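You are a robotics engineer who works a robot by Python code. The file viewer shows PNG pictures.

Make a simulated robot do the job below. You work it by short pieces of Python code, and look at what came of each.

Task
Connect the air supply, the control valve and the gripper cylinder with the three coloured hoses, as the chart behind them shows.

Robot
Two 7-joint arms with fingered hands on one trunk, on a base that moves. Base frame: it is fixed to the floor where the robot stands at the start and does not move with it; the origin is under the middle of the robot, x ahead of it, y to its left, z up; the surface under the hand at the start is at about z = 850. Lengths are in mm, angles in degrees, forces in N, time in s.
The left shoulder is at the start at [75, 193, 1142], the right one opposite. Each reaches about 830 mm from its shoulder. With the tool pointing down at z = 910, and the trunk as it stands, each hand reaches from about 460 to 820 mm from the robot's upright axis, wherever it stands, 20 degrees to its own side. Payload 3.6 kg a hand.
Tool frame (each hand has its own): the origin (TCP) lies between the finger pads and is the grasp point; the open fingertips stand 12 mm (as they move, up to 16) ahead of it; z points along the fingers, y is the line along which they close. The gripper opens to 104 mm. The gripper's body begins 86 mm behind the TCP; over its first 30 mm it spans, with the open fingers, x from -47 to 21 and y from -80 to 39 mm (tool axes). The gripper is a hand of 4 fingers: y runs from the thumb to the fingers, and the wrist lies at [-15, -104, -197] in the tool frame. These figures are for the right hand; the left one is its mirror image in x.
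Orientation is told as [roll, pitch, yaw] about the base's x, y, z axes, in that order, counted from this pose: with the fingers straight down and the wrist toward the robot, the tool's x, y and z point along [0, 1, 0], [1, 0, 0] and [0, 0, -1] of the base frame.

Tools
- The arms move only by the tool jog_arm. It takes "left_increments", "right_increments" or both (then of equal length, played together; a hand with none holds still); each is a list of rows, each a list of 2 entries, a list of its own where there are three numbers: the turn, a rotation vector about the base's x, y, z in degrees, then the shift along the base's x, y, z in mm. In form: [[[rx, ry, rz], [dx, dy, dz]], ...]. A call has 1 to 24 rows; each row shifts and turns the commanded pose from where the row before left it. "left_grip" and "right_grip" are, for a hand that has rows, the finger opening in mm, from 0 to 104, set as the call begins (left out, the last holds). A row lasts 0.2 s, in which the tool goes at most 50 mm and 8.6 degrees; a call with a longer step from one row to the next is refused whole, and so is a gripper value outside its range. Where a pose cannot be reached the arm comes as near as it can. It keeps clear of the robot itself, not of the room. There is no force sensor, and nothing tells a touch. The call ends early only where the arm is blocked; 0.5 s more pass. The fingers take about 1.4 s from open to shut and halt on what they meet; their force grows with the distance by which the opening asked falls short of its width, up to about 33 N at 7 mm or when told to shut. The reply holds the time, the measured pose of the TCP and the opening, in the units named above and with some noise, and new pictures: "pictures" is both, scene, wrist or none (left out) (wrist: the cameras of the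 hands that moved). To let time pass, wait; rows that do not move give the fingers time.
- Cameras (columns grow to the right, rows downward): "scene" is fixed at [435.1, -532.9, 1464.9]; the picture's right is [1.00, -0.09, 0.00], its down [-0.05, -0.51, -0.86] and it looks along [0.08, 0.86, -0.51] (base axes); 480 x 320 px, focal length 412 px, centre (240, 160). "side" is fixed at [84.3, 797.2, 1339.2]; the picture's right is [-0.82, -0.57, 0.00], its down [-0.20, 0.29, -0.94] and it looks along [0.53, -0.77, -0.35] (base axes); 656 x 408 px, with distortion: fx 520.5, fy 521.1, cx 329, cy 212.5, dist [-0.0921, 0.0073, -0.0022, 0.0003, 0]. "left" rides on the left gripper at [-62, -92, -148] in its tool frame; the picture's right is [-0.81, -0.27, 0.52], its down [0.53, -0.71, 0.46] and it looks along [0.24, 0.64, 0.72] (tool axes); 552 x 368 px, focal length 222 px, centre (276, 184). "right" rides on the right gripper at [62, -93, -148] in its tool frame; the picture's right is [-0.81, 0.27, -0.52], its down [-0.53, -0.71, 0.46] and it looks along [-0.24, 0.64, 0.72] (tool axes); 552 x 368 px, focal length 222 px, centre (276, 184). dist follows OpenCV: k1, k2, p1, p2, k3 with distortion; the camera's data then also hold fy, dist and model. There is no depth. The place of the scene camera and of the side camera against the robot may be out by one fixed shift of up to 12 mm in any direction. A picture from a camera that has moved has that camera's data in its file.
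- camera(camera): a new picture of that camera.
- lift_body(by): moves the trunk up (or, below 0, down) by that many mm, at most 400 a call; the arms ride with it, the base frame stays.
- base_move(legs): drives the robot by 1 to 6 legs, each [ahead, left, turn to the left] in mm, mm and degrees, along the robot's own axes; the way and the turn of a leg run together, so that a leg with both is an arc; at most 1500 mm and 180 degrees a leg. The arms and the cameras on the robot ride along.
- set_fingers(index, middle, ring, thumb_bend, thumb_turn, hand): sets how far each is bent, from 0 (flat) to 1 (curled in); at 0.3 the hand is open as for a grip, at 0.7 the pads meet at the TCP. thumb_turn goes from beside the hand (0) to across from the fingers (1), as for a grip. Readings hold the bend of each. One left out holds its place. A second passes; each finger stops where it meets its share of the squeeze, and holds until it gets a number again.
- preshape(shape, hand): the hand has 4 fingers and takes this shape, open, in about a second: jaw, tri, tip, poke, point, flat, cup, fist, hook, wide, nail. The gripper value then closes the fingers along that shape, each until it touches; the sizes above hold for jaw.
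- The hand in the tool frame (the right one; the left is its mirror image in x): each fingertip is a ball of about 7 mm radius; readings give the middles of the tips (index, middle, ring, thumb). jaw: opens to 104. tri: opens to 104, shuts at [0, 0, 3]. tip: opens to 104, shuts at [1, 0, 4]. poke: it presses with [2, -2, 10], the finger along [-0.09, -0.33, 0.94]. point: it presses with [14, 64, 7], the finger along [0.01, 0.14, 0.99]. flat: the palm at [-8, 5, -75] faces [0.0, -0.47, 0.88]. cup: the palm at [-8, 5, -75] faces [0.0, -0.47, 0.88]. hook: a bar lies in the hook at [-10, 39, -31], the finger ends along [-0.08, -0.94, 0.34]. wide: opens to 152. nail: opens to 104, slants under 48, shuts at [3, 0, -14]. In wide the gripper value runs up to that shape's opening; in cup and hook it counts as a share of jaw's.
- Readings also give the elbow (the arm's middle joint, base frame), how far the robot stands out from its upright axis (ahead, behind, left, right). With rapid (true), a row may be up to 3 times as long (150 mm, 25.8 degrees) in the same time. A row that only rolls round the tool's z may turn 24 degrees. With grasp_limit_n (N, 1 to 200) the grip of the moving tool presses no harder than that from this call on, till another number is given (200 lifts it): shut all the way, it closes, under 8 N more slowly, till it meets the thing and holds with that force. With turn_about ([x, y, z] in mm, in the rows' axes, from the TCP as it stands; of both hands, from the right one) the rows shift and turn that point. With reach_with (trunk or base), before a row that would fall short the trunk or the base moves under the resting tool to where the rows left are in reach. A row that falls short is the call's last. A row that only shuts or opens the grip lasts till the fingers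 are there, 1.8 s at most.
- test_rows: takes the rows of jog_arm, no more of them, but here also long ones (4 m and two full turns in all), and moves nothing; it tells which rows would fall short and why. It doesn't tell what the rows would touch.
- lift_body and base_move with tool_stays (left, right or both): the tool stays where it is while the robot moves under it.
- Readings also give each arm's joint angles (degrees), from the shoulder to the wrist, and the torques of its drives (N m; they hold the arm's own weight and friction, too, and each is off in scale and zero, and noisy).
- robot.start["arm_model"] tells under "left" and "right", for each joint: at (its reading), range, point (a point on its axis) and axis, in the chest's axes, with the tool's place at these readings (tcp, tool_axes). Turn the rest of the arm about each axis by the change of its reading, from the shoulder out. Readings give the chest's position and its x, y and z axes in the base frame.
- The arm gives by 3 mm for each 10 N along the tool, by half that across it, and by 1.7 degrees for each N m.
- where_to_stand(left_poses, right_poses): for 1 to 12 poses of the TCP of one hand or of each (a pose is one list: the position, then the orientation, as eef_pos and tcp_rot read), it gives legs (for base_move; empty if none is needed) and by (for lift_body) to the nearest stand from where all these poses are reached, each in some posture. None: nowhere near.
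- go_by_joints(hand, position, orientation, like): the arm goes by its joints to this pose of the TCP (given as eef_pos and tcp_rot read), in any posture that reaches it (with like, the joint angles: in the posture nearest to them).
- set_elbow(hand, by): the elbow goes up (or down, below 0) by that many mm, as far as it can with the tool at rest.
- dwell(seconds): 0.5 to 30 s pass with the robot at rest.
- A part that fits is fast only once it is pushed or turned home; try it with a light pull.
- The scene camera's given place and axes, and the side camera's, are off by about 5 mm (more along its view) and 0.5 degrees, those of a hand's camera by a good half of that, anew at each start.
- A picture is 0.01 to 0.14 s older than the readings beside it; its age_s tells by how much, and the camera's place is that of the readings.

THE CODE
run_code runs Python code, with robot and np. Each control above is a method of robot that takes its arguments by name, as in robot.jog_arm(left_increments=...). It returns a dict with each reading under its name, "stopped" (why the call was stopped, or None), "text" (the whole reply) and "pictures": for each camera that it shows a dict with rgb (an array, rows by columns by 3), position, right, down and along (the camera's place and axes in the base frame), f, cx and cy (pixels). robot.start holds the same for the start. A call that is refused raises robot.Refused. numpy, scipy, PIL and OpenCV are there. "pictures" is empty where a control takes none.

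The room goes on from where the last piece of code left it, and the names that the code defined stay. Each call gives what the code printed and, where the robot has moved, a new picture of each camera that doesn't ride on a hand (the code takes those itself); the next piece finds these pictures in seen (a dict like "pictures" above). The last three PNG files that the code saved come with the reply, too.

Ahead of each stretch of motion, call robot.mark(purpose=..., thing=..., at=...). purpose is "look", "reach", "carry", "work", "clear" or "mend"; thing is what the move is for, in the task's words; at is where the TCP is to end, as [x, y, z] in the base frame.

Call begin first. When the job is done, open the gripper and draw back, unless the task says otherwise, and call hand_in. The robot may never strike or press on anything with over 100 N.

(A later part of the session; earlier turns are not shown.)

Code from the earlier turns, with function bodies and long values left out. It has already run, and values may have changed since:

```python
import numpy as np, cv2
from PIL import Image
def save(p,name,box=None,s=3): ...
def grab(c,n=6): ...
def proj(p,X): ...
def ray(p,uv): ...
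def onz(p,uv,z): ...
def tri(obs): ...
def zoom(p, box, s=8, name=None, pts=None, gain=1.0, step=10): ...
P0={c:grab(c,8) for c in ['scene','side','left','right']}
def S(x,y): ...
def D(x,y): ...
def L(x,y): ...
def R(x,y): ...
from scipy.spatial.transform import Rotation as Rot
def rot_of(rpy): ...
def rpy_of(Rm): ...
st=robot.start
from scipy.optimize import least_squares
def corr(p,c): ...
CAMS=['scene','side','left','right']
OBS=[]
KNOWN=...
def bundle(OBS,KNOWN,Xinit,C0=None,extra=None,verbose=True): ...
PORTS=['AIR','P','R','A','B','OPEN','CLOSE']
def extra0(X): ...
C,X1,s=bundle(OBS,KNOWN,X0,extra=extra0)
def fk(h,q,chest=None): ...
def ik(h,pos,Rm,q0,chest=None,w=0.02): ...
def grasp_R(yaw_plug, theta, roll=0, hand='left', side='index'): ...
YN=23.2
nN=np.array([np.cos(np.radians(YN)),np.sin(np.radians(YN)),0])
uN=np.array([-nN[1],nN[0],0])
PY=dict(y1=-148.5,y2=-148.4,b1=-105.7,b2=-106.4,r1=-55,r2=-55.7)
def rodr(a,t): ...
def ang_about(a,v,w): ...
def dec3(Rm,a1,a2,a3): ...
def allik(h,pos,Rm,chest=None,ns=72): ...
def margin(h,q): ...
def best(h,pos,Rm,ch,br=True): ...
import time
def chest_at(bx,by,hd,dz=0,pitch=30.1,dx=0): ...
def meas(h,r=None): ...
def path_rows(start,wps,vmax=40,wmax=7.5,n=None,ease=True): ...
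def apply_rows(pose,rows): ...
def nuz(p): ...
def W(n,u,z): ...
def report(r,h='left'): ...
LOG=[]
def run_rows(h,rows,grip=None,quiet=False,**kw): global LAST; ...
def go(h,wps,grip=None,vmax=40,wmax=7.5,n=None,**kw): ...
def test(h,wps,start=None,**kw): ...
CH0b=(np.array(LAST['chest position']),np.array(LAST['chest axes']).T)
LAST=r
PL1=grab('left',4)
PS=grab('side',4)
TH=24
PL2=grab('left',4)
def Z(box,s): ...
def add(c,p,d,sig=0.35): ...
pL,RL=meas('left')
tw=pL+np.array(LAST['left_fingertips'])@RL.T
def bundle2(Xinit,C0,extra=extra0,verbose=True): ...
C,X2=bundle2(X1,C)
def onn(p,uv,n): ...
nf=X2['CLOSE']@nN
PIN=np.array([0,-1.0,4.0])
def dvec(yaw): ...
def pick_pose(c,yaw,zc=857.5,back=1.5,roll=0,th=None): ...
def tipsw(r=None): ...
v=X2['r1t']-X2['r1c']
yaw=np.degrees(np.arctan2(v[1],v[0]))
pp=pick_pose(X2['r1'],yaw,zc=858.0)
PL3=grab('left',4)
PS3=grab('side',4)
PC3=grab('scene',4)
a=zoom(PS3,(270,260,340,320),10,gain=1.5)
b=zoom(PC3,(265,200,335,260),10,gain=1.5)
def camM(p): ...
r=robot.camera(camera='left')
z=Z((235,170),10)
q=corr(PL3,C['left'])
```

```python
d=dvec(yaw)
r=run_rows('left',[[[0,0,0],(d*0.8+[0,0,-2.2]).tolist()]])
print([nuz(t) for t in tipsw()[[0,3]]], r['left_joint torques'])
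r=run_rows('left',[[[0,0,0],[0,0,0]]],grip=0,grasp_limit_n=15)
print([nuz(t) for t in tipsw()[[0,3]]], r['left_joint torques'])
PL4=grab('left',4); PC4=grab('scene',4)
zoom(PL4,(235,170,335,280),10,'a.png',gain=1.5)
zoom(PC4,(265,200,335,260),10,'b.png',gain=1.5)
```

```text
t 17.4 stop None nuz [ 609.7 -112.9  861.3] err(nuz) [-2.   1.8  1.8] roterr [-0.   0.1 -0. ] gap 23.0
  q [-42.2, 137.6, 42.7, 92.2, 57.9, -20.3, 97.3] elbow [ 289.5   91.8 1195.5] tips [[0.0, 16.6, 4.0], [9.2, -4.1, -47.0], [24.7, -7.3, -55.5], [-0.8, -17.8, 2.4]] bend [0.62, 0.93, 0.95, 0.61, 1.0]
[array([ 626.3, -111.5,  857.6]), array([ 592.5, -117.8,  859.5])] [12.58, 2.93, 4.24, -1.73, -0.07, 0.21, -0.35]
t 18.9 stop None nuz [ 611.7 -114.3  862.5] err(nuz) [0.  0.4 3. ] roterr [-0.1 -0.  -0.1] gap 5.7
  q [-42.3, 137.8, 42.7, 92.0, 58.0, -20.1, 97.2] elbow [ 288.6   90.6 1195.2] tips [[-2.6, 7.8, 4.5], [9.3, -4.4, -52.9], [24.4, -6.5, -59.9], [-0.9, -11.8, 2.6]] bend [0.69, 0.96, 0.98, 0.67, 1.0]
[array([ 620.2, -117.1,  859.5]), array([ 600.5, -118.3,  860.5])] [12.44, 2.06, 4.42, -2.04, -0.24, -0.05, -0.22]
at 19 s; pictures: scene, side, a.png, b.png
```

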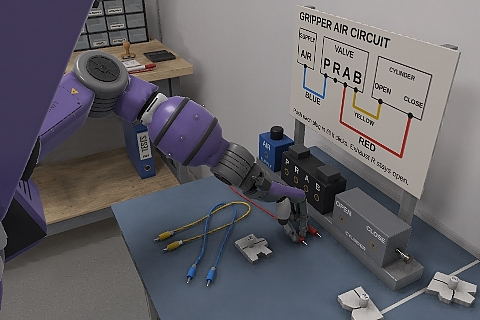

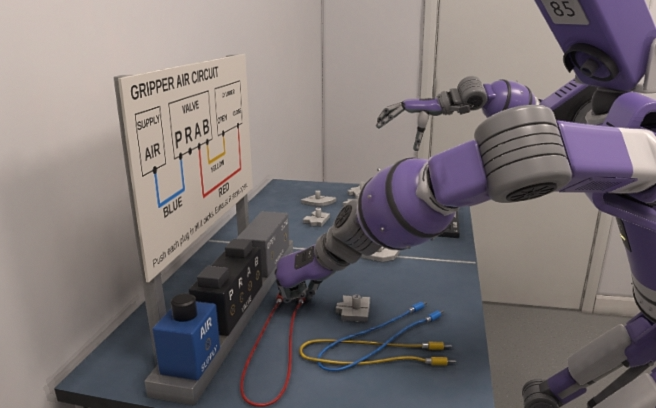

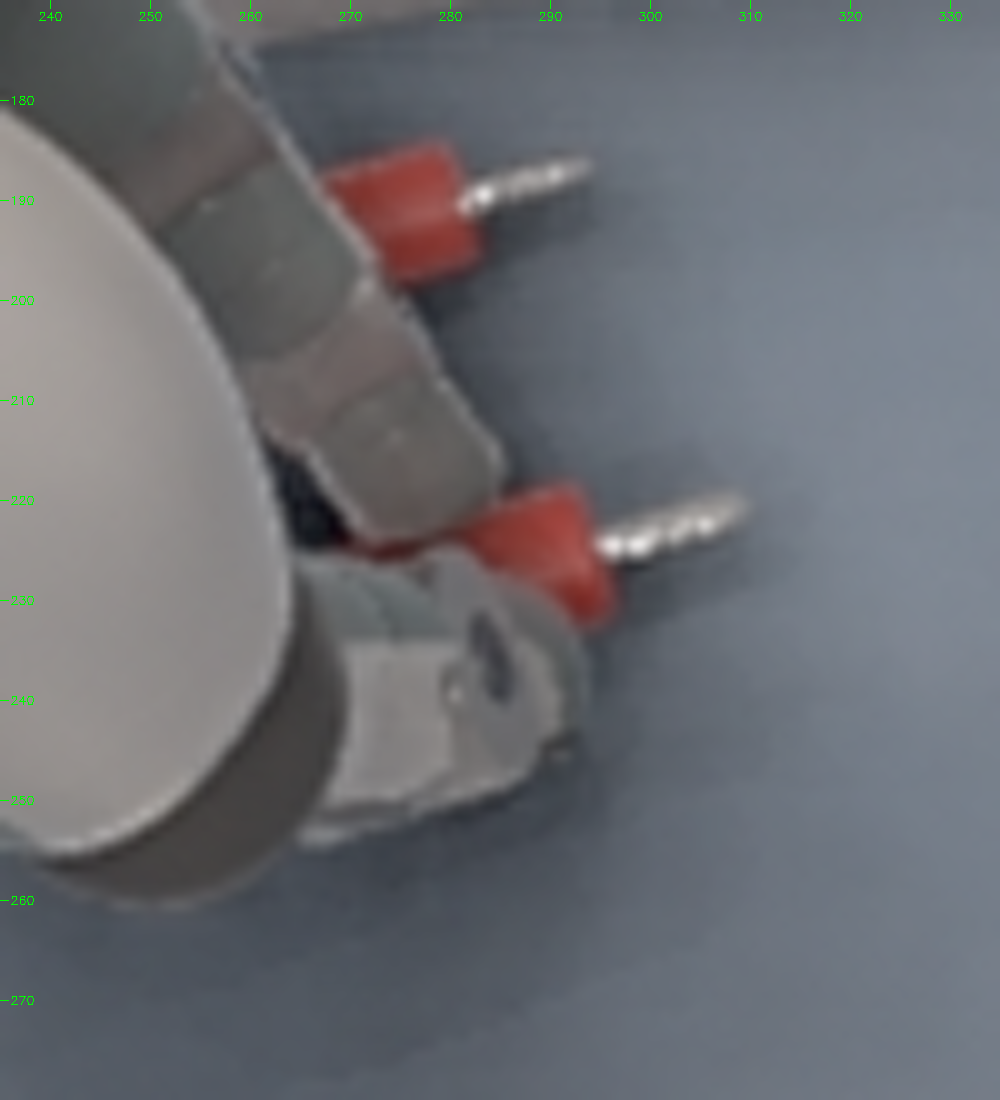

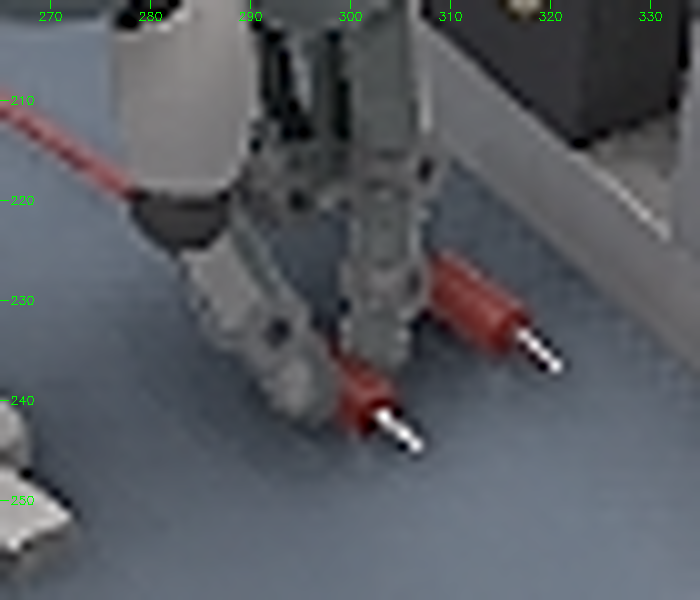

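```python
robot.mark(purpose="carry",thing="red hose, first plug to CLOSE",at=(X2['CLOSE']-14*nN).round().tolist())
r=run_rows('left',[[[0,0,0],[0,0,5]],[[0,0,0],[0,0,8]],[[0,0,0],[0,0,7]]])
print([nuz(t) for t in tipsw()[[0,3]]], r['left_joint torques'])
PL5=grab('left',4); PC5=grab('scene',4)
zoom(PL5,(235,170,335,280),10,'a.png',gain=1.5)
zoom(PC5,(265,195,335,255),10,'b.png',gain=1.5)
```

```text
t 19.9 stop None nuz [ 611.6 -114.2  879.8] err(nuz) [-0.1  0.6  0.3] roterr [-0.   0.2 -0.2] gap 4.6
  q [-38.8, 138.0, 41.0, 93.1, 62.4, -20.3, 94.7] elbow [ 288.2   91.  1206.6] tips [[-0.8, 9.5, 3.9], [9.4, -3.4, -53.7], [25.0, -5.5, -61.7], [-0.9, -11.8, 2.6]] bend [0.68, 0.97, 0.99, 0.67, 1.0]
[array([ 621.3, -114.8,  876.5]), array([ 600.3, -118.1,  877.8])] [15.83, 3.04, 6.43, -2.73, -0.14, 0.6, -0.22]
at 20 s; pictures: scene, side, a.png, b.png
```

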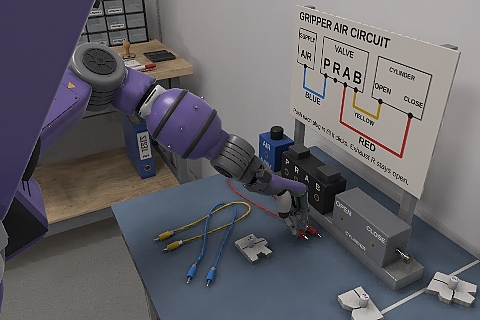

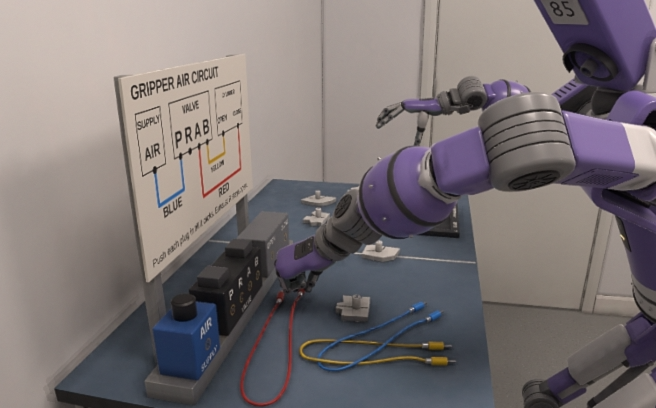

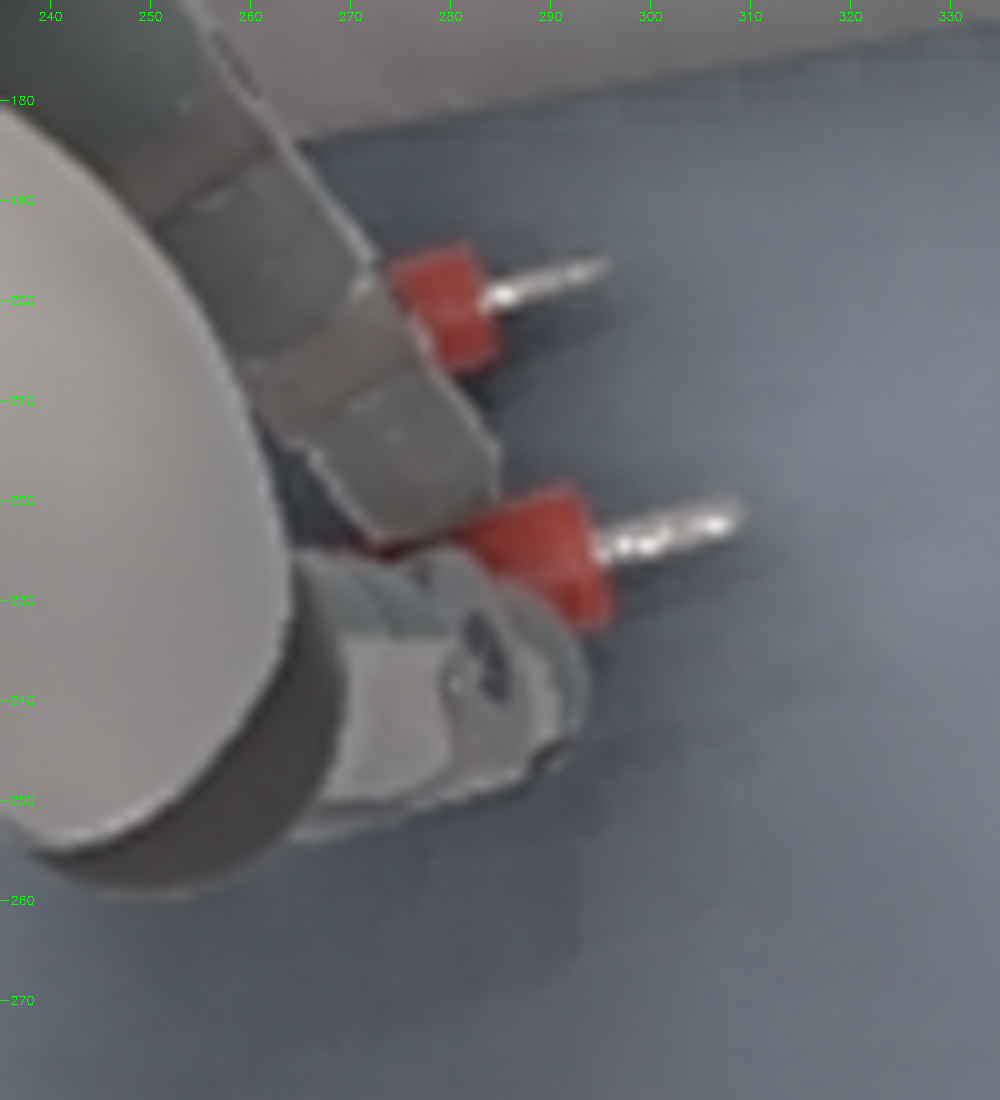

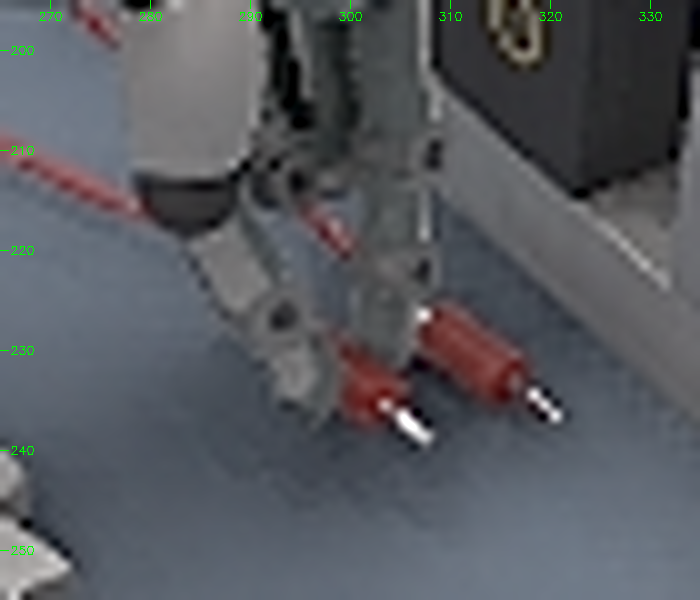

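```python
MP=np.array([-61.1,-92.05,-148.0]); MR=Rot.from_matrix([meas('left',r_)[1].T@camM(p) for p,r_ in [(P0['left'],st),(PL2,LOG[1]),(PL3,LOG[2]),(PL4,LOG[4]),(PL5,LOG[5])]]).mean().as_matrix()
for p,r_ in [(PL4,LOG[4]),(PL5,LOG[5])]:
    t,Rm=meas('left',r_); print((Rm.T@(p['position']-t)).round(2))
def tool_of(p): Rt=camM(p)@MR.T; return p['position']-Rt@MP,Rt
def toolcam():
    return corr(dict(position=MP,right=MR[:,0],down=MR[:,1],along=MR[:,2],f=221.7,cx=276.,cy=184.),C['left'])
z=Z((235,170),10); q=corr(PL4,C['left']); t,Rm=tool_of(PL4)
for nm,uv in [('front',z(593,552)),('tip',z(750,503)),('r2front',z(463,200)),('r2tip',z(595,166))]:
    X=onz(q,uv,856.4); print(nm,nuz(X),(Rm.T@(X-t)).round(1))
print(proj(toolcam(),np.array(LAST['left_fingertips'])[[0,3]]))
Rins=grasp_R(YN,TH)
pre=(X2['CLOSE']-nN*(29+16)+[0,0,6.5],Rins)
mid=(W(600,-185,925),grasp_R((YN+yaw)/2,TH))
test('left',[mid,pre])
Q,E=allik('left',*pre,chest=CH0b); m=margin('left',Q)
for i in range(len(Q)): print(Q[i].round(),nuz(E[i]).round(),m[i].round())
```

```text
[ -61.77  -92.04 -148.08]
[ -61.08  -93.74 -147.48]
front [ 611.3 -130.1  856.4] [-11.   -3.2  11.9]
tip [ 613.5 -144.1  856.4] [-23.9  -3.4  17.7]
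r2front [ 651.5 -123.6  856.4] [-11.7  37.6  12.2]
r2tip [ 653.  -136.8  856.4] [-23.8  36.7  17.6]
[[275.77352745 215.82547432]
 [282.27702417 236.41202126]]
12 rows: left hand would fall short: row 7, 8, 9, 10, 11, 12 (row 7: joint 2 at its end (1 is at the shoulder); short by 12.0 mm and 7.0 degrees; another posture of the arm reaches the last pose; with reach_with the robot looks for a place from which the rows are in reach)
left fingertips at the last pose, as now bent (base frame): [[682.0, 27.0, 917.0], [657.0, 3.0, 966.0], [642.0, -7.0, 965.0], [690.0, 7.0, 918.0]]
[ 108.   -1.  -76.   57. -149.  112.  -36.] [ 357. -136. 1080.] 3.0
[ 110.   -1.  -81.   57. -144.  110.  -34.] [ 359. -134. 1090.] 5.0
[ 112.   -0.  -85.   57. -139.  109.  -32.] [ 361. -132. 1100.] 6.0
[ 115.   -0.  -90.   57. -134.  107.  -30.] [ 362. -132. 1110.] 8.0
[ 117.   -0.  -94.   57. -129.  105.  -28.] [ 363. -132. 1120.] 10.0
[ 119.   -1.  -99.   57. -124.  103.  -27.] [ 363. -134. 1131.] 12.0
[ 121.   -1. -103.   57. -120.  101.  -25.] [ 363. -135. 1141.] 14.0
[ 124.   -2. -107.   57. -115.   99.  -24.] [ 362. -138. 1151.] 16.0
[ 126.   -2. -112.   57. -111.   97.  -23.] [ 362. -142. 1160.] 18.0
[ 128.   -3. -116.   57. -106.   94.  -22.] [ 360. -146. 1170.] 20.0
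[ 130.   -4. -120.   57. -102.   92.  -22.] [ 359. -150. 1178.] 19.0
[ 132.   -6. -125.   57.  -97.   90.  -21.] [ 356. -156. 1187.] 17.0
[ 134.   -7. -129.   57.  -93.   87.  -21.] [ 354. -162. 1195.] 16.0
[ 135.   -8. -133.   57.  -89.   85.  -21.] [ 351. -169. 1202.] 14.0
[ 137.  -10. -137.   57.  -84.   82.  -21.] [ 348. -176. 1209.] 10.0
[ 139.  -12. -141.   57.  -80.   80.  -22.] [ 345. -184. 1214.] 6.0
[ 140.  -14. -146.   57.  -75.   77.  -22.] [ 341. -192. 1220.] 1.0
[ 85. -22. -17.  57. 136. 108. -71.] [ 301. -228.  999.] 1.0
[ 86. -20. -22.  57. 141. 110. -69.] [ 306. -219. 1000.] 3.0
[ 87. -18. -26.  57. 146. 111. -67.] [ 311. -210. 1002.] 4.0
[ 88. -16. -30.  57. 152. 112. -64.] [ 316. -201. 1004.] 3.0
[ 89. -14. -34.  57. 157. 114. -62.] [ 320. -193. 1008.] 1.0
[ 91. -12. -38.  57. 162. 114. -60.] [ 325. -185. 1012.] 1.0
[ 103.   -2.  -68.   57. -159.  114.  -41.] [ 352. -142. 1061.] 1.0
[ 106.   -2.  -72.   57. -154.  113.  -38.] [ 355. -138. 1071.] 2.0
[ 108.   -1.  -76.   57.   31. -112.  144.] [ 357. -136. 1080.] 3.0
[ 110.   -1.  -81.   57.   36. -110.  146.] [ 359. -134. 1090.] 5.0
[ 112.   -0.  -85.   57.   41. -109.  148.] [ 361. -132. 1100.] 6.0
[ 115.   -0.  -90.   57.   46. -107.  150.] [ 362. -132. 1110.] 8.0
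[ 117.   -0.  -94.   57.   51. -105.  152.] [ 363. -132. 1120.] 10.0
[ 119.   -1.  -99.   57.   56. -103.  153.] [ 363. -134. 1131.] 12.0
[ 121.   -1. -103.   57.   60. -101.  155.] [ 363. -135. 1141.] 14.0
[ 124.   -2. -107.   57.   65.  -99.  156.] [ 362. -138. 1151.] 16.0
[ 126.   -2. -112.   57.   69.  -97.  157.] [ 362. -142. 1160.] 15.0
[ 128.   -3. -116.   57.   74.  -94.  158.] [ 360. -146. 1170.] 14.0
[ 130.   -4. -120.   57.   78.  -92.  158.] [ 359. -150. 1178.] 14.0
[ 132.   -6. -125.   57.   83.  -90.  159.] [ 356. -156. 1187.] 13.0
[ 134.   -7. -129.   57.   87.  -87.  159.] [ 354. -162. 1195.] 13.0
[ 135.   -8. -133.   57.   91.  -85.  159.] [ 351. -169. 1202.] 13.0
[ 137.  -10. -137.   57.   96.  -82.  159.] [ 348. -176. 1209.] 10.0
[ 139.  -12. -141.   57.  100.  -80.  158.] [ 345. -184. 1214.] 6.0
[ 140.  -14. -146.   57.  105.  -77.  158.] [ 341. -192. 1220.] 1.0
[  85.  -22.  -17.   57.  -44. -108.  109.] [ 301. -228.  999.] 1.0
[  86.  -20.  -22.   57.  -39. -110.  111.] [ 306. -219. 1000.] 3.0
[  87.  -18.  -26.   57.  -34. -111.  113.] [ 311. -210. 1002.] 4.0
[  88.  -16.  -30.   57.  -28. -112.  115.] [ 316. -201. 1004.] 3.0
[  89.  -14.  -34.   57.  -23. -114.  118.] [ 320. -193. 1008.] 1.0
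[  91.  -12.  -38.   57.  -18. -114.  120.] [ 325. -185. 1012.] 1.0
[ 101.   -3.  -63.   57.   15. -115.  137.] [ 349. -146. 1053.] 0.0
[ 103.   -2.  -68.   57.   21. -114.  139.] [ 352. -142. 1061.] 1.0
[ 106.   -2.  -72.   57.   26. -113.  142.] [ 355. -138. 1071.] 2.0
at 20 s; pictures: scene, side
```

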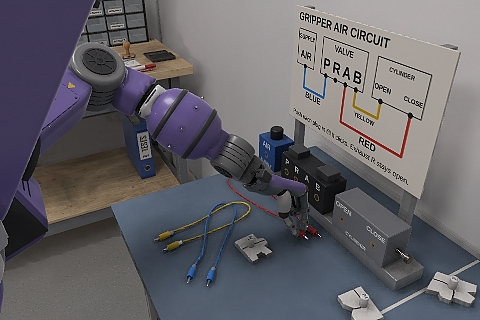

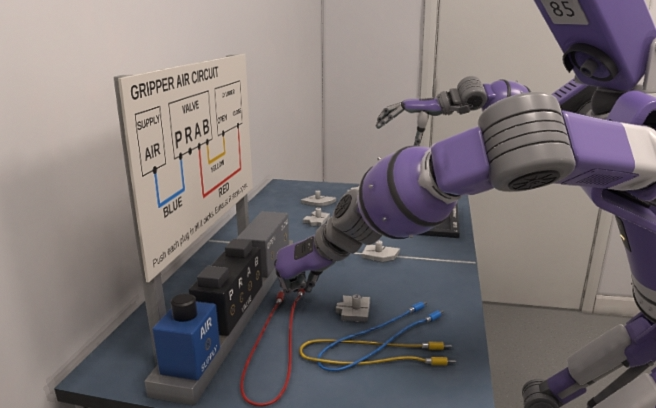

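```python
def best2(pos,Rm,ch,branch):
    Q,E=allik('left',pos,Rm,ch,ns=120)
    ok=(E[:,2]>960)&((Q[:,1]>90) if branch==1 else (Q[:,1]<=90))&(Q[:,5]<0)
    if not ok.any(): return -1,None,None
    m=margin('left',Q[ok]); i=m.argmax(); return round(m[i]),Q[ok][i].round().tolist(),nuz(E[ok][i]).round().tolist()
for k in ['CLOSE','OPEN','B','A','P','AIR']:
    for psi in [0,30,45,60,75,90]:
        Rm=grasp_R(YN,TH,-psi); p=X2[k]-20*nN
        print(k,psi,'b1',best2(p,Rm,CH0b,1),'b2',best2(p,Rm,CH0b,2))
```

```text
CLOSE 0 b1 (-1, None, None) b2 (17, [119.0, -6.0, -103.0, 44.0, 59.0, -97.0, 148.0], [359.0, -161.0, 1130.0])
CLOSE 30 b1 (-1, None, None) b2 (22, [107.0, 12.0, -71.0, 64.0, 51.0, -93.0, 150.0], [356.0, -62.0, 1080.0])
CLOSE 45 b1 (-1, None, None) b2 (25, [99.0, 17.0, -56.0, 70.0, 51.0, -89.0, 147.0], [342.0, -36.0, 1043.0])
CLOSE 60 b1 (-1, None, None) b2 (30, [90.0, 18.0, -42.0, 72.0, 54.0, -84.0, 142.0], [323.0, -23.0, 1007.0])
CLOSE 75 b1 (-1, None, None) b2 (36, [122.0, 31.0, -110.0, 71.0, 120.0, -37.0, 136.0], [332.0, 36.0, 1140.0])
CLOSE 90 b1 (1, [-64.0, 146.0, 73.0, 68.0, 145.0, -33.0, 113.0], [325.0, 48.0, 1112.0]) b2 (46, [102.0, 35.0, -82.0, 68.0, 118.0, -42.0, 126.0], [312.0, 52.0, 1061.0])
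OPEN 0 b1 (-1, None, None) b2 (20, [123.0, 11.0, -107.0, 62.0, 60.0, -95.0, 151.0], [363.0, -71.0, 1147.0])
OPEN 30 b1 (-1, None, None) b2 (26, [109.0, 26.0, -76.0, 72.0, 58.0, -88.0, 146.0], [340.0, 11.0, 1093.0])
OPEN 45 b1 (1, [-63.0, 146.0, 90.0, 73.0, 79.0, -70.0, 147.0], [326.0, 47.0, 1124.0]) b2 (30, [101.0, 30.0, -62.0, 73.0, 62.0, -84.0, 142.0], [322.0, 33.0, 1061.0])
OPEN 60 b1 (5, [-60.0, 142.0, 80.0, 72.0, 100.0, -54.0, 139.0], [314.0, 68.0, 1137.0]) b2 (36, [93.0, 32.0, -49.0, 72.0, 68.0, -79.0, 136.0], [305.0, 44.0, 1030.0])
OPEN 75 b1 (7, [-58.0, 140.0, 70.0, 69.0, 128.0, -42.0, 121.0], [307.0, 78.0, 1138.0]) b2 (46, [116.0, 41.0, -98.0, 69.0, 118.0, -47.0, 125.0], [303.0, 83.0, 1116.0])
OPEN 90 b1 (5, [-61.0, 140.0, 67.0, 63.0, 159.0, -41.0, 98.0], [305.0, 80.0, 1122.0]) b2 (53, [91.0, 39.0, -59.0, 63.0, 110.0, -58.0, 119.0], [285.0, 75.0, 1030.0])
B 0 b1 (-1, None, None) b2 (24, [124.0, 23.0, -107.0, 70.0, 58.0, -91.0, 148.0], [348.0, -4.0, 1151.0])
B 30 b1 (4, [-61.0, 143.0, 88.0, 73.0, 71.0, -77.0, 142.0], [317.0, 64.0, 1133.0]) b2 (32, [112.0, 37.0, -81.0, 73.0, 64.0, -82.0, 140.0], [316.0, 62.0, 1109.0])
B 45 b1 (9, [-57.0, 138.0, 80.0, 71.0, 89.0, -63.0, 137.0], [303.0, 84.0, 1146.0]) b2 (37, [107.0, 41.0, -73.0, 71.0, 73.0, -76.0, 135.0], [300.0, 82.0, 1091.0])
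B 60 b1 (11, [-54.0, 136.0, 69.0, 67.0, 115.0, -51.0, 123.0], [294.0, 95.0, 1155.0]) b2 (47, [119.0, 45.0, -99.0, 67.0, 106.0, -56.0, 125.0], [291.0, 99.0, 1133.0])
B 75 b1 (11, [-54.0, 136.0, 61.0, 61.0, 145.0, -48.0, 103.0], [293.0, 96.0, 1150.0]) b2 (54, [103.0, 46.0, -74.0, 61.0, 110.0, -61.0, 116.0], [280.0, 102.0, 1079.0])
B 90 b1 (3, [-51.0, 144.0, 32.0, 52.0, -160.0, -54.0, 73.0], [314.0, 67.0, 1157.0]) b2 (48, [92.0, 42.0, -55.0, 52.0, 114.0, -67.0, 106.0], [278.0, 88.0, 1037.0])
A 0 b1 (-1, None, None) b2 (26, [125.0, 28.0, -110.0, 72.0, 58.0, -88.0, 146.0], [339.0, 22.0, 1157.0])
A 30 b1 (8, [-58.0, 139.0, 82.0, 72.0, 75.0, -73.0, 138.0], [306.0, 80.0, 1144.0]) b2 (36, [115.0, 41.0, -86.0, 72.0, 68.0, -78.0, 136.0], [304.0, 81.0, 1120.0])
A 45 b1 (11, [-55.0, 136.0, 74.0, 69.0, 95.0, -61.0, 130.0], [294.0, 96.0, 1155.0]) b2 (42, [112.0, 45.0, -81.0, 69.0, 81.0, -71.0, 130.0], [290.0, 98.0, 1110.0])
A 60 b1 (12, [-52.0, 135.0, 64.0, 63.0, 122.0, -52.0, 114.0], [288.0, 101.0, 1160.0]) b2 (53, [115.0, 47.0, -91.0, 63.0, 105.0, -61.0, 119.0], [282.0, 108.0, 1120.0])
A 75 b1 (11, [-54.0, 136.0, 57.0, 54.0, 152.0, -52.0, 95.0], [291.0, 99.0, 1150.0]) b2 (50, [104.0, 47.0, -75.0, 54.0, 113.0, -65.0, 108.0], [278.0, 106.0, 1083.0])
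A 90 b1 (3, [-54.0, 144.0, 30.0, 42.0, -159.0, -63.0, 72.0], [313.0, 69.0, 1142.0]) b2 (40, [92.0, 40.0, -48.0, 42.0, 111.0, -75.0, 100.0], [283.0, 83.0, 1039.0])
P 0 b1 (5, [-60.0, 142.0, 80.0, 72.0, 50.0, -86.0, 137.0], [313.0, 69.0, 1134.0]) b2 (32, [126.0, 37.0, -111.0, 72.0, 57.0, -82.0, 140.0], [316.0, 64.0, 1158.0])
P 30 b1 (13, [-52.0, 134.0, 71.0, 66.0, 84.0, -65.0, 127.0], [288.0, 102.0, 1162.0]) b2 (46, [123.0, 46.0, -100.0, 66.0, 79.0, -69.0, 126.0], [286.0, 104.0, 1147.0])
P 45 b1 (14, [-51.0, 133.0, 64.0, 59.0, 108.0, -58.0, 114.0], [283.0, 107.0, 1166.0]) b2 (50, [119.0, 49.0, -95.0, 59.0, 94.0, -65.0, 116.0], [279.0, 113.0, 1135.0])
P 60 b1 (13, [-53.0, 134.0, 61.0, 48.0, 134.0, -58.0, 97.0], [286.0, 104.0, 1154.0]) b2 (46, [112.0, 48.0, -83.0, 48.0, 106.0, -68.0, 104.0], [279.0, 110.0, 1110.0])
P 75 b1 (5, [-60.0, 139.0, 59.0, 30.0, 159.0, -68.0, 82.0], [301.0, 86.0, 1124.0]) b2 (28, [98.0, 38.0, -37.0, 30.0, 86.0, -84.0, 93.0], [297.0, 76.0, 1065.0])
P 90 b1 (-1, None, None) b2 (-1, None, None)
AIR 0 b1 (11, [-53.0, 136.0, 66.0, 66.0, 57.0, -73.0, 131.0], [293.0, 96.0, 1157.0]) b2 (39, [123.0, 45.0, -106.0, 66.0, 53.0, -76.0, 129.0], [291.0, 100.0, 1143.0])
AIR 30 b1 (14, [-51.0, 133.0, 64.0, 51.0, 96.0, -60.0, 108.0], [282.0, 109.0, 1164.0]) b2 (48, [120.0, 49.0, -96.0, 51.0, 83.0, -67.0, 108.0], [278.0, 114.0, 1137.0])
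AIR 45 b1 (11, [-54.0, 136.0, 62.0, 34.0, 123.0, -63.0, 90.0], [294.0, 96.0, 1150.0]) b2 (32, [103.0, 41.0, -42.0, 34.0, 62.0, -81.0, 91.0], [295.0, 88.0, 1087.0])
AIR 60 b1 (-1, None, None) b2 (-1, None, None)
AIR 75 b1 (-1, None, None) b2 (-1, None, None)
AIR 90 b1 (-1, None, None) b2 (-1, None, None)
at 20 s; pictures: none, as the robot has not moved
```

```python
print(LAST['robot x, y, heading'],nuz(np.array(LAST['robot x, y, heading'])))
res=[]
PYn={k:PY[k] for k in ['y1','y2','b1','b2','r2']}
t0=time.time()
for hd in [-25,-15,-5,5,15]:
  for du in [-200,-250,-300,-350,-400,-450]:
    for dn in [-20,-70,-120]:
        b=uN*du+nN*dn; ch=chest_at(b[0],b[1],hd)
        mi=[best2(X2[k]-20*nN,grasp_R(YN,TH,-psi),ch,1)[0] for k,psi in [('CLOSE',20),('B',0),('AIR',0)]]
        if min(mi)<0: continue
        mp=[best2(X2[k],grasp_R(PY[k],TH),ch,1)[0] for k in PYn]
        res.append((min(mi),hd,du,dn,mp,mi))
for r_ in sorted(res,key=lambda r:-r[0])[:25]: print(r_)
print(time.time()-t0)
q1=np.array(LAST['left_joint angles']); q2=np.array([119,-1,-99,57,56,-103,153.])
for s_ in np.linspace(0,1,9): print(nuz(fk('left',q1+(q2-q1)*s_,CH0b)[0]))
```

```text
[94.0, -283.8, 23.5] [ -25.4 -297.9   23.5]
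(26, -25, -450, -20, [5, 16, 24, 31, 33], [26, 28, 40])
(25, -15, -450, -70, [3, 15, 29, 27, 36], [25, 39, 26])
(24, -25, -400, -70, [13, 19, 32, 29, 35], [24, 35, 40])
(23, -25, -350, -120, [17, 22, 26, 25, 41], [23, 35, 37])
(23, -5, -450, -70, [11, 18, 25, 27, 43], [23, 36, 28])
(22, -15, -450, -20, [14, 20, 30, 26, 35], [22, 35, 41])
(21, -15, -350, -120, [20, 24, 24, 25, 54], [21, 33, 40])
(20, -25, -400, -20, [17, 18, 28, 29, 29], [20, 31, 31])
(19, -15, -400, -70, [17, 22, 24, 24, 44], [19, 33, 49])
(18, -25, -300, -120, [23, 26, 22, 22, 43], [18, 30, 46])
(18, -5, -400, -70, [20, 24, 23, 28, 56], [18, 30, 45])
(18, -5, -450, -20, [17, 21, 24, 23, 47], [18, 33, 53])
(17, -25, -350, -70, [21, 23, 27, 23, 33], [17, 29, 36])
(17, -15, -300, -120, [26, 29, 23, 28, 56], [17, 27, 52])
(17, 5, -450, -20, [18, 23, 28, 32, 43], [17, 29, 39])
(16, -5, -350, -120, [22, 26, 32, 36, 31], [16, 25, 28])
(15, -15, -250, -120, [30, 32, 26, 29, 51], [15, 23, 46])
(14, -25, -250, -120, [27, 25, 20, 22, 45], [14, 25, 46])
(14, -15, -350, -70, [24, 27, 21, 22, 45], [14, 27, 47])
(14, -5, -350, -70, [25, 29, 25, 31, 50], [14, 25, 47])
(14, 5, -400, -70, [21, 24, 34, 33, 31], [14, 22, 27])
(13, -15, -400, -20, [21, 22, 24, 22, 36], [13, 29, 38])
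(12, -25, -200, -120, [24, 24, 20, 24, 49], [12, 22, 42])
(12, -25, -350, -20, [18, 18, 25, 24, 27], [12, 25, 27])
(12, -15, -200, -120, [33, 33, 20, 25, 43], [12, 20, 40])
2.4603800773620605
[ 612.7 -112.9  879.2]
[604.4 157.7 941.2]
[500.6 329.3 918.3]
[415.5 356.7 806.3]
[412.6 256.5 687.3]
[470.6  90.4 638.1]
[539.1 -71.5 673.4]
[ 594.8 -187.4  770.3]
[ 634.2 -257.8  916.9]
at 20 s; pictures: none, as the robot has not moved
```

```python
for hd,du,dn in [(-5,-400,-70),(-5,-380,-90),(0,-420,-60),(-10,-380,-90),(5,-450,-40)]:
    b=uN*du+nN*dn; ch=chest_at(b[0],b[1],hd); print('stand',hd,du,dn)
    for br in [1,2]:
        print('  ',br,[best2(X2[k],grasp_R(PY[k],TH),ch,br)[0] for k in PYn],[best2(X2[k]-20*nN,grasp_R(YN,TH,-psi),ch,br)[0] for k,psi in [('CLOSE',0),('CLOSE',15),('OPEN',0),('B',0),('A',0),('P',0),('AIR',0)]])
    print('  ',best2(X2['CLOSE']-12*nN,grasp_R(YN,TH,0),ch,1),best2(X2['CLOSE']-12*nN,grasp_R(YN,TH,-15),ch,1))
q=corr(PS,C['side'])
for uv in [(485,302),(580,309)]: print('far wall',nuz(onz(q,uv,0)))
for uv in [(530,390),(575,385)]: print('wheel',nuz(onz(q,uv,100)))
zoom(PS,(440,250,656,408),6,'a.png',gain=1.5)
PR=grab('right',2); zoom(PR,(0,0,552,368),2,'b.png',gain=1.3,step=50)
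```

```text
stand -5 -400 -70
   1 [20, 24, 23, 28, 56] [16, 17, 22, 30, 34, 45, 45]
   2 [20, 22, 38, 41, 68] [18, 21, 24, 33, 37, 45, 49]
   (16, [-47.0, 128.0, 59.0, 79.0, 63.0, -91.0, 156.0], [380.0, -161.0, 1173.0]) (18, [-47.0, 120.0, 65.0, 82.0, 68.0, -83.0, 154.0], [363.0, -121.0, 1169.0])
stand -5 -380 -90
   1 [21, 25, 27, 32, 45] [15, 18, 22, 29, 33, 40, 38]
   2 [19, 21, 39, 41, 71] [22, 23, 27, 34, 37, 45, 45]
   (14, [-51.0, 133.0, 64.0, 71.0, 62.0, -91.0, 152.0], [370.0, -168.0, 1163.0]) (19, [-45.0, 126.0, 60.0, 75.0, 72.0, -80.0, 153.0], [356.0, -132.0, 1178.0])
stand 0 -420 -60
   1 [19, 23, 27, 32, 41] [16, 17, 22, 30, 34, 40, 37]
   2 [17, 20, 38, 42, 70] [18, 22, 25, 32, 36, 44, 46]
   (16, [-50.0, 131.0, 63.0, 79.0, 61.0, -92.0, 154.0], [377.0, -163.0, 1168.0]) (19, [-47.0, 124.0, 65.0, 82.0, 69.0, -82.0, 153.0], [360.0, -126.0, 1172.0])
stand -10 -380 -90
   1 [20, 24, 24, 26, 54] [17, 18, 23, 31, 36, 46, 46]
   2 [19, 21, 38, 41, 70] [24, 23, 29, 36, 40, 49, 46]
   (18, [-46.0, 125.0, 57.0, 76.0, 64.0, -90.0, 154.0], [375.0, -167.0, 1173.0]) (19, [-45.0, 117.0, 62.0, 79.0, 69.0, -82.0, 153.0], [359.0, -126.0, 1170.0])
stand 5 -450 -40
   1 [17, 21, 31, 33, 34] [15, 18, 23, 30, 33, 36, 31]
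   2 [14, 18, 38, 42, 71] [19, 23, 25, 33, 36, 45, 43]
   (14, [-51.0, 133.0, 65.0, 82.0, 60.0, -92.0, 154.0], [376.0, -163.0, 1166.0]) (19, [-46.0, 126.0, 63.0, 84.0, 69.0, -80.0, 153.0], [358.0, -131.0, 1178.0])
far wall [   89.3 -1679.4     0. ]
far wall [ -376.  -1692.1     0. ]
wheel [ -10.9 -893.3  100. ]
wheel [-179.2 -948.4  100. ]
at 20 s; pictures: a.png, b.png
```

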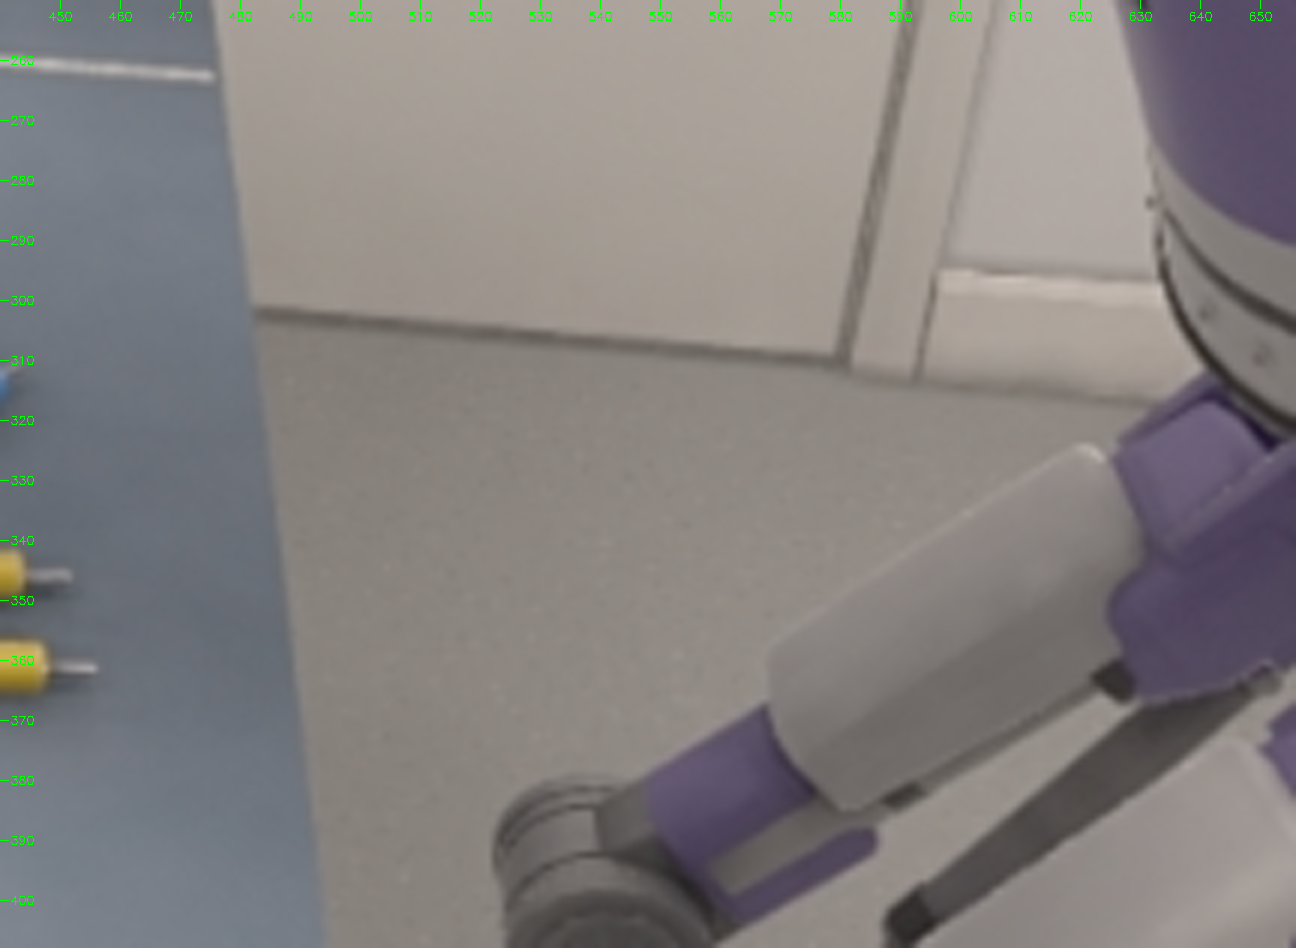

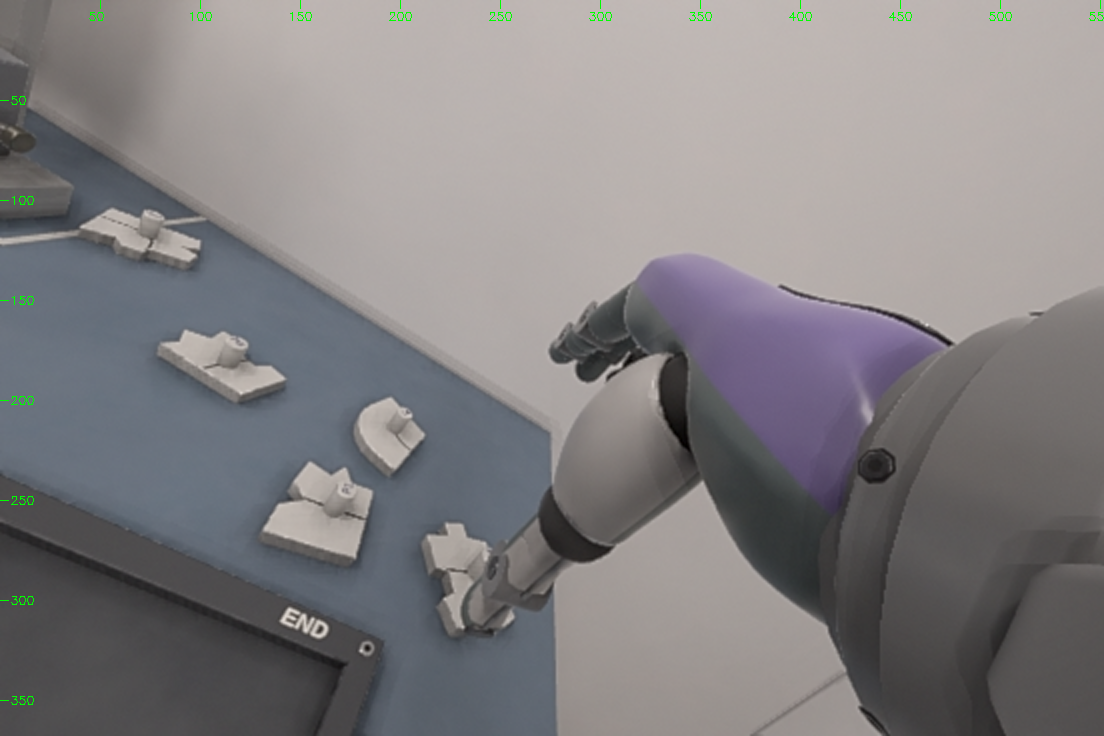

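```python
mid=(W(600,-160,925),grasp_R(yaw+18,TH))
r=go('left',[mid],vmax=25)
r=robot.base_move(legs=[[-30,-104,-29.5]],tool_stays='left'); LAST=r
report(r); print(r['robot x, y, heading'],nuz(np.array(r['robot x, y, heading'])))
CH=(np.array(LAST['chest position']),np.array(LAST['chest axes']).T)
PL6=grab('left',4)
zoom(PL6,(150,20,450,300),5,'a.png',gain=1.3)
```

```text
t 21.2 stop None nuz [ 599.9 -159.3  926.5] err(nuz) [-0.1  0.7  1.5] roterr [ 0.1 -0.  -0. ] gap 4.4
  q [-40.3, 139.7, 55.7, 104.0, 52.1, -50.7, 119.9] elbow [ 295.2   81.6 1209.2] tips [[-0.8, 9.5, 3.9], [7.3, -2.8, -54.1], [25.0, -5.5, -61.7], [-0.8, -11.3, 3.3]] bend [0.68, 0.97, 0.99, 0.68, 1.0]
t 26.2 stop None nuz [ 600.5 -159.   926.2] err(nuz) [0.5 1.  1.2] roterr [ 0.1 -0.2  0.1] gap 3.7
  q [-18.8, 78.0, 47.7, 106.4, 52.6, -57.2, 81.9] elbow [ 214.8   21.1 1100.2] tips [[-0.8, 9.5, 3.9], [7.7, -2.5, -54.4], [25.6, -6.0, -61.3], [-2.0, -11.3, 3.3]] bend [0.68, 0.98, 1.0, 0.69, 1.0]
[80.7, -386.4, -6.3] [ -78.  -386.9   -6.3]
at 26 s; pictures: scene, side, a.png
```

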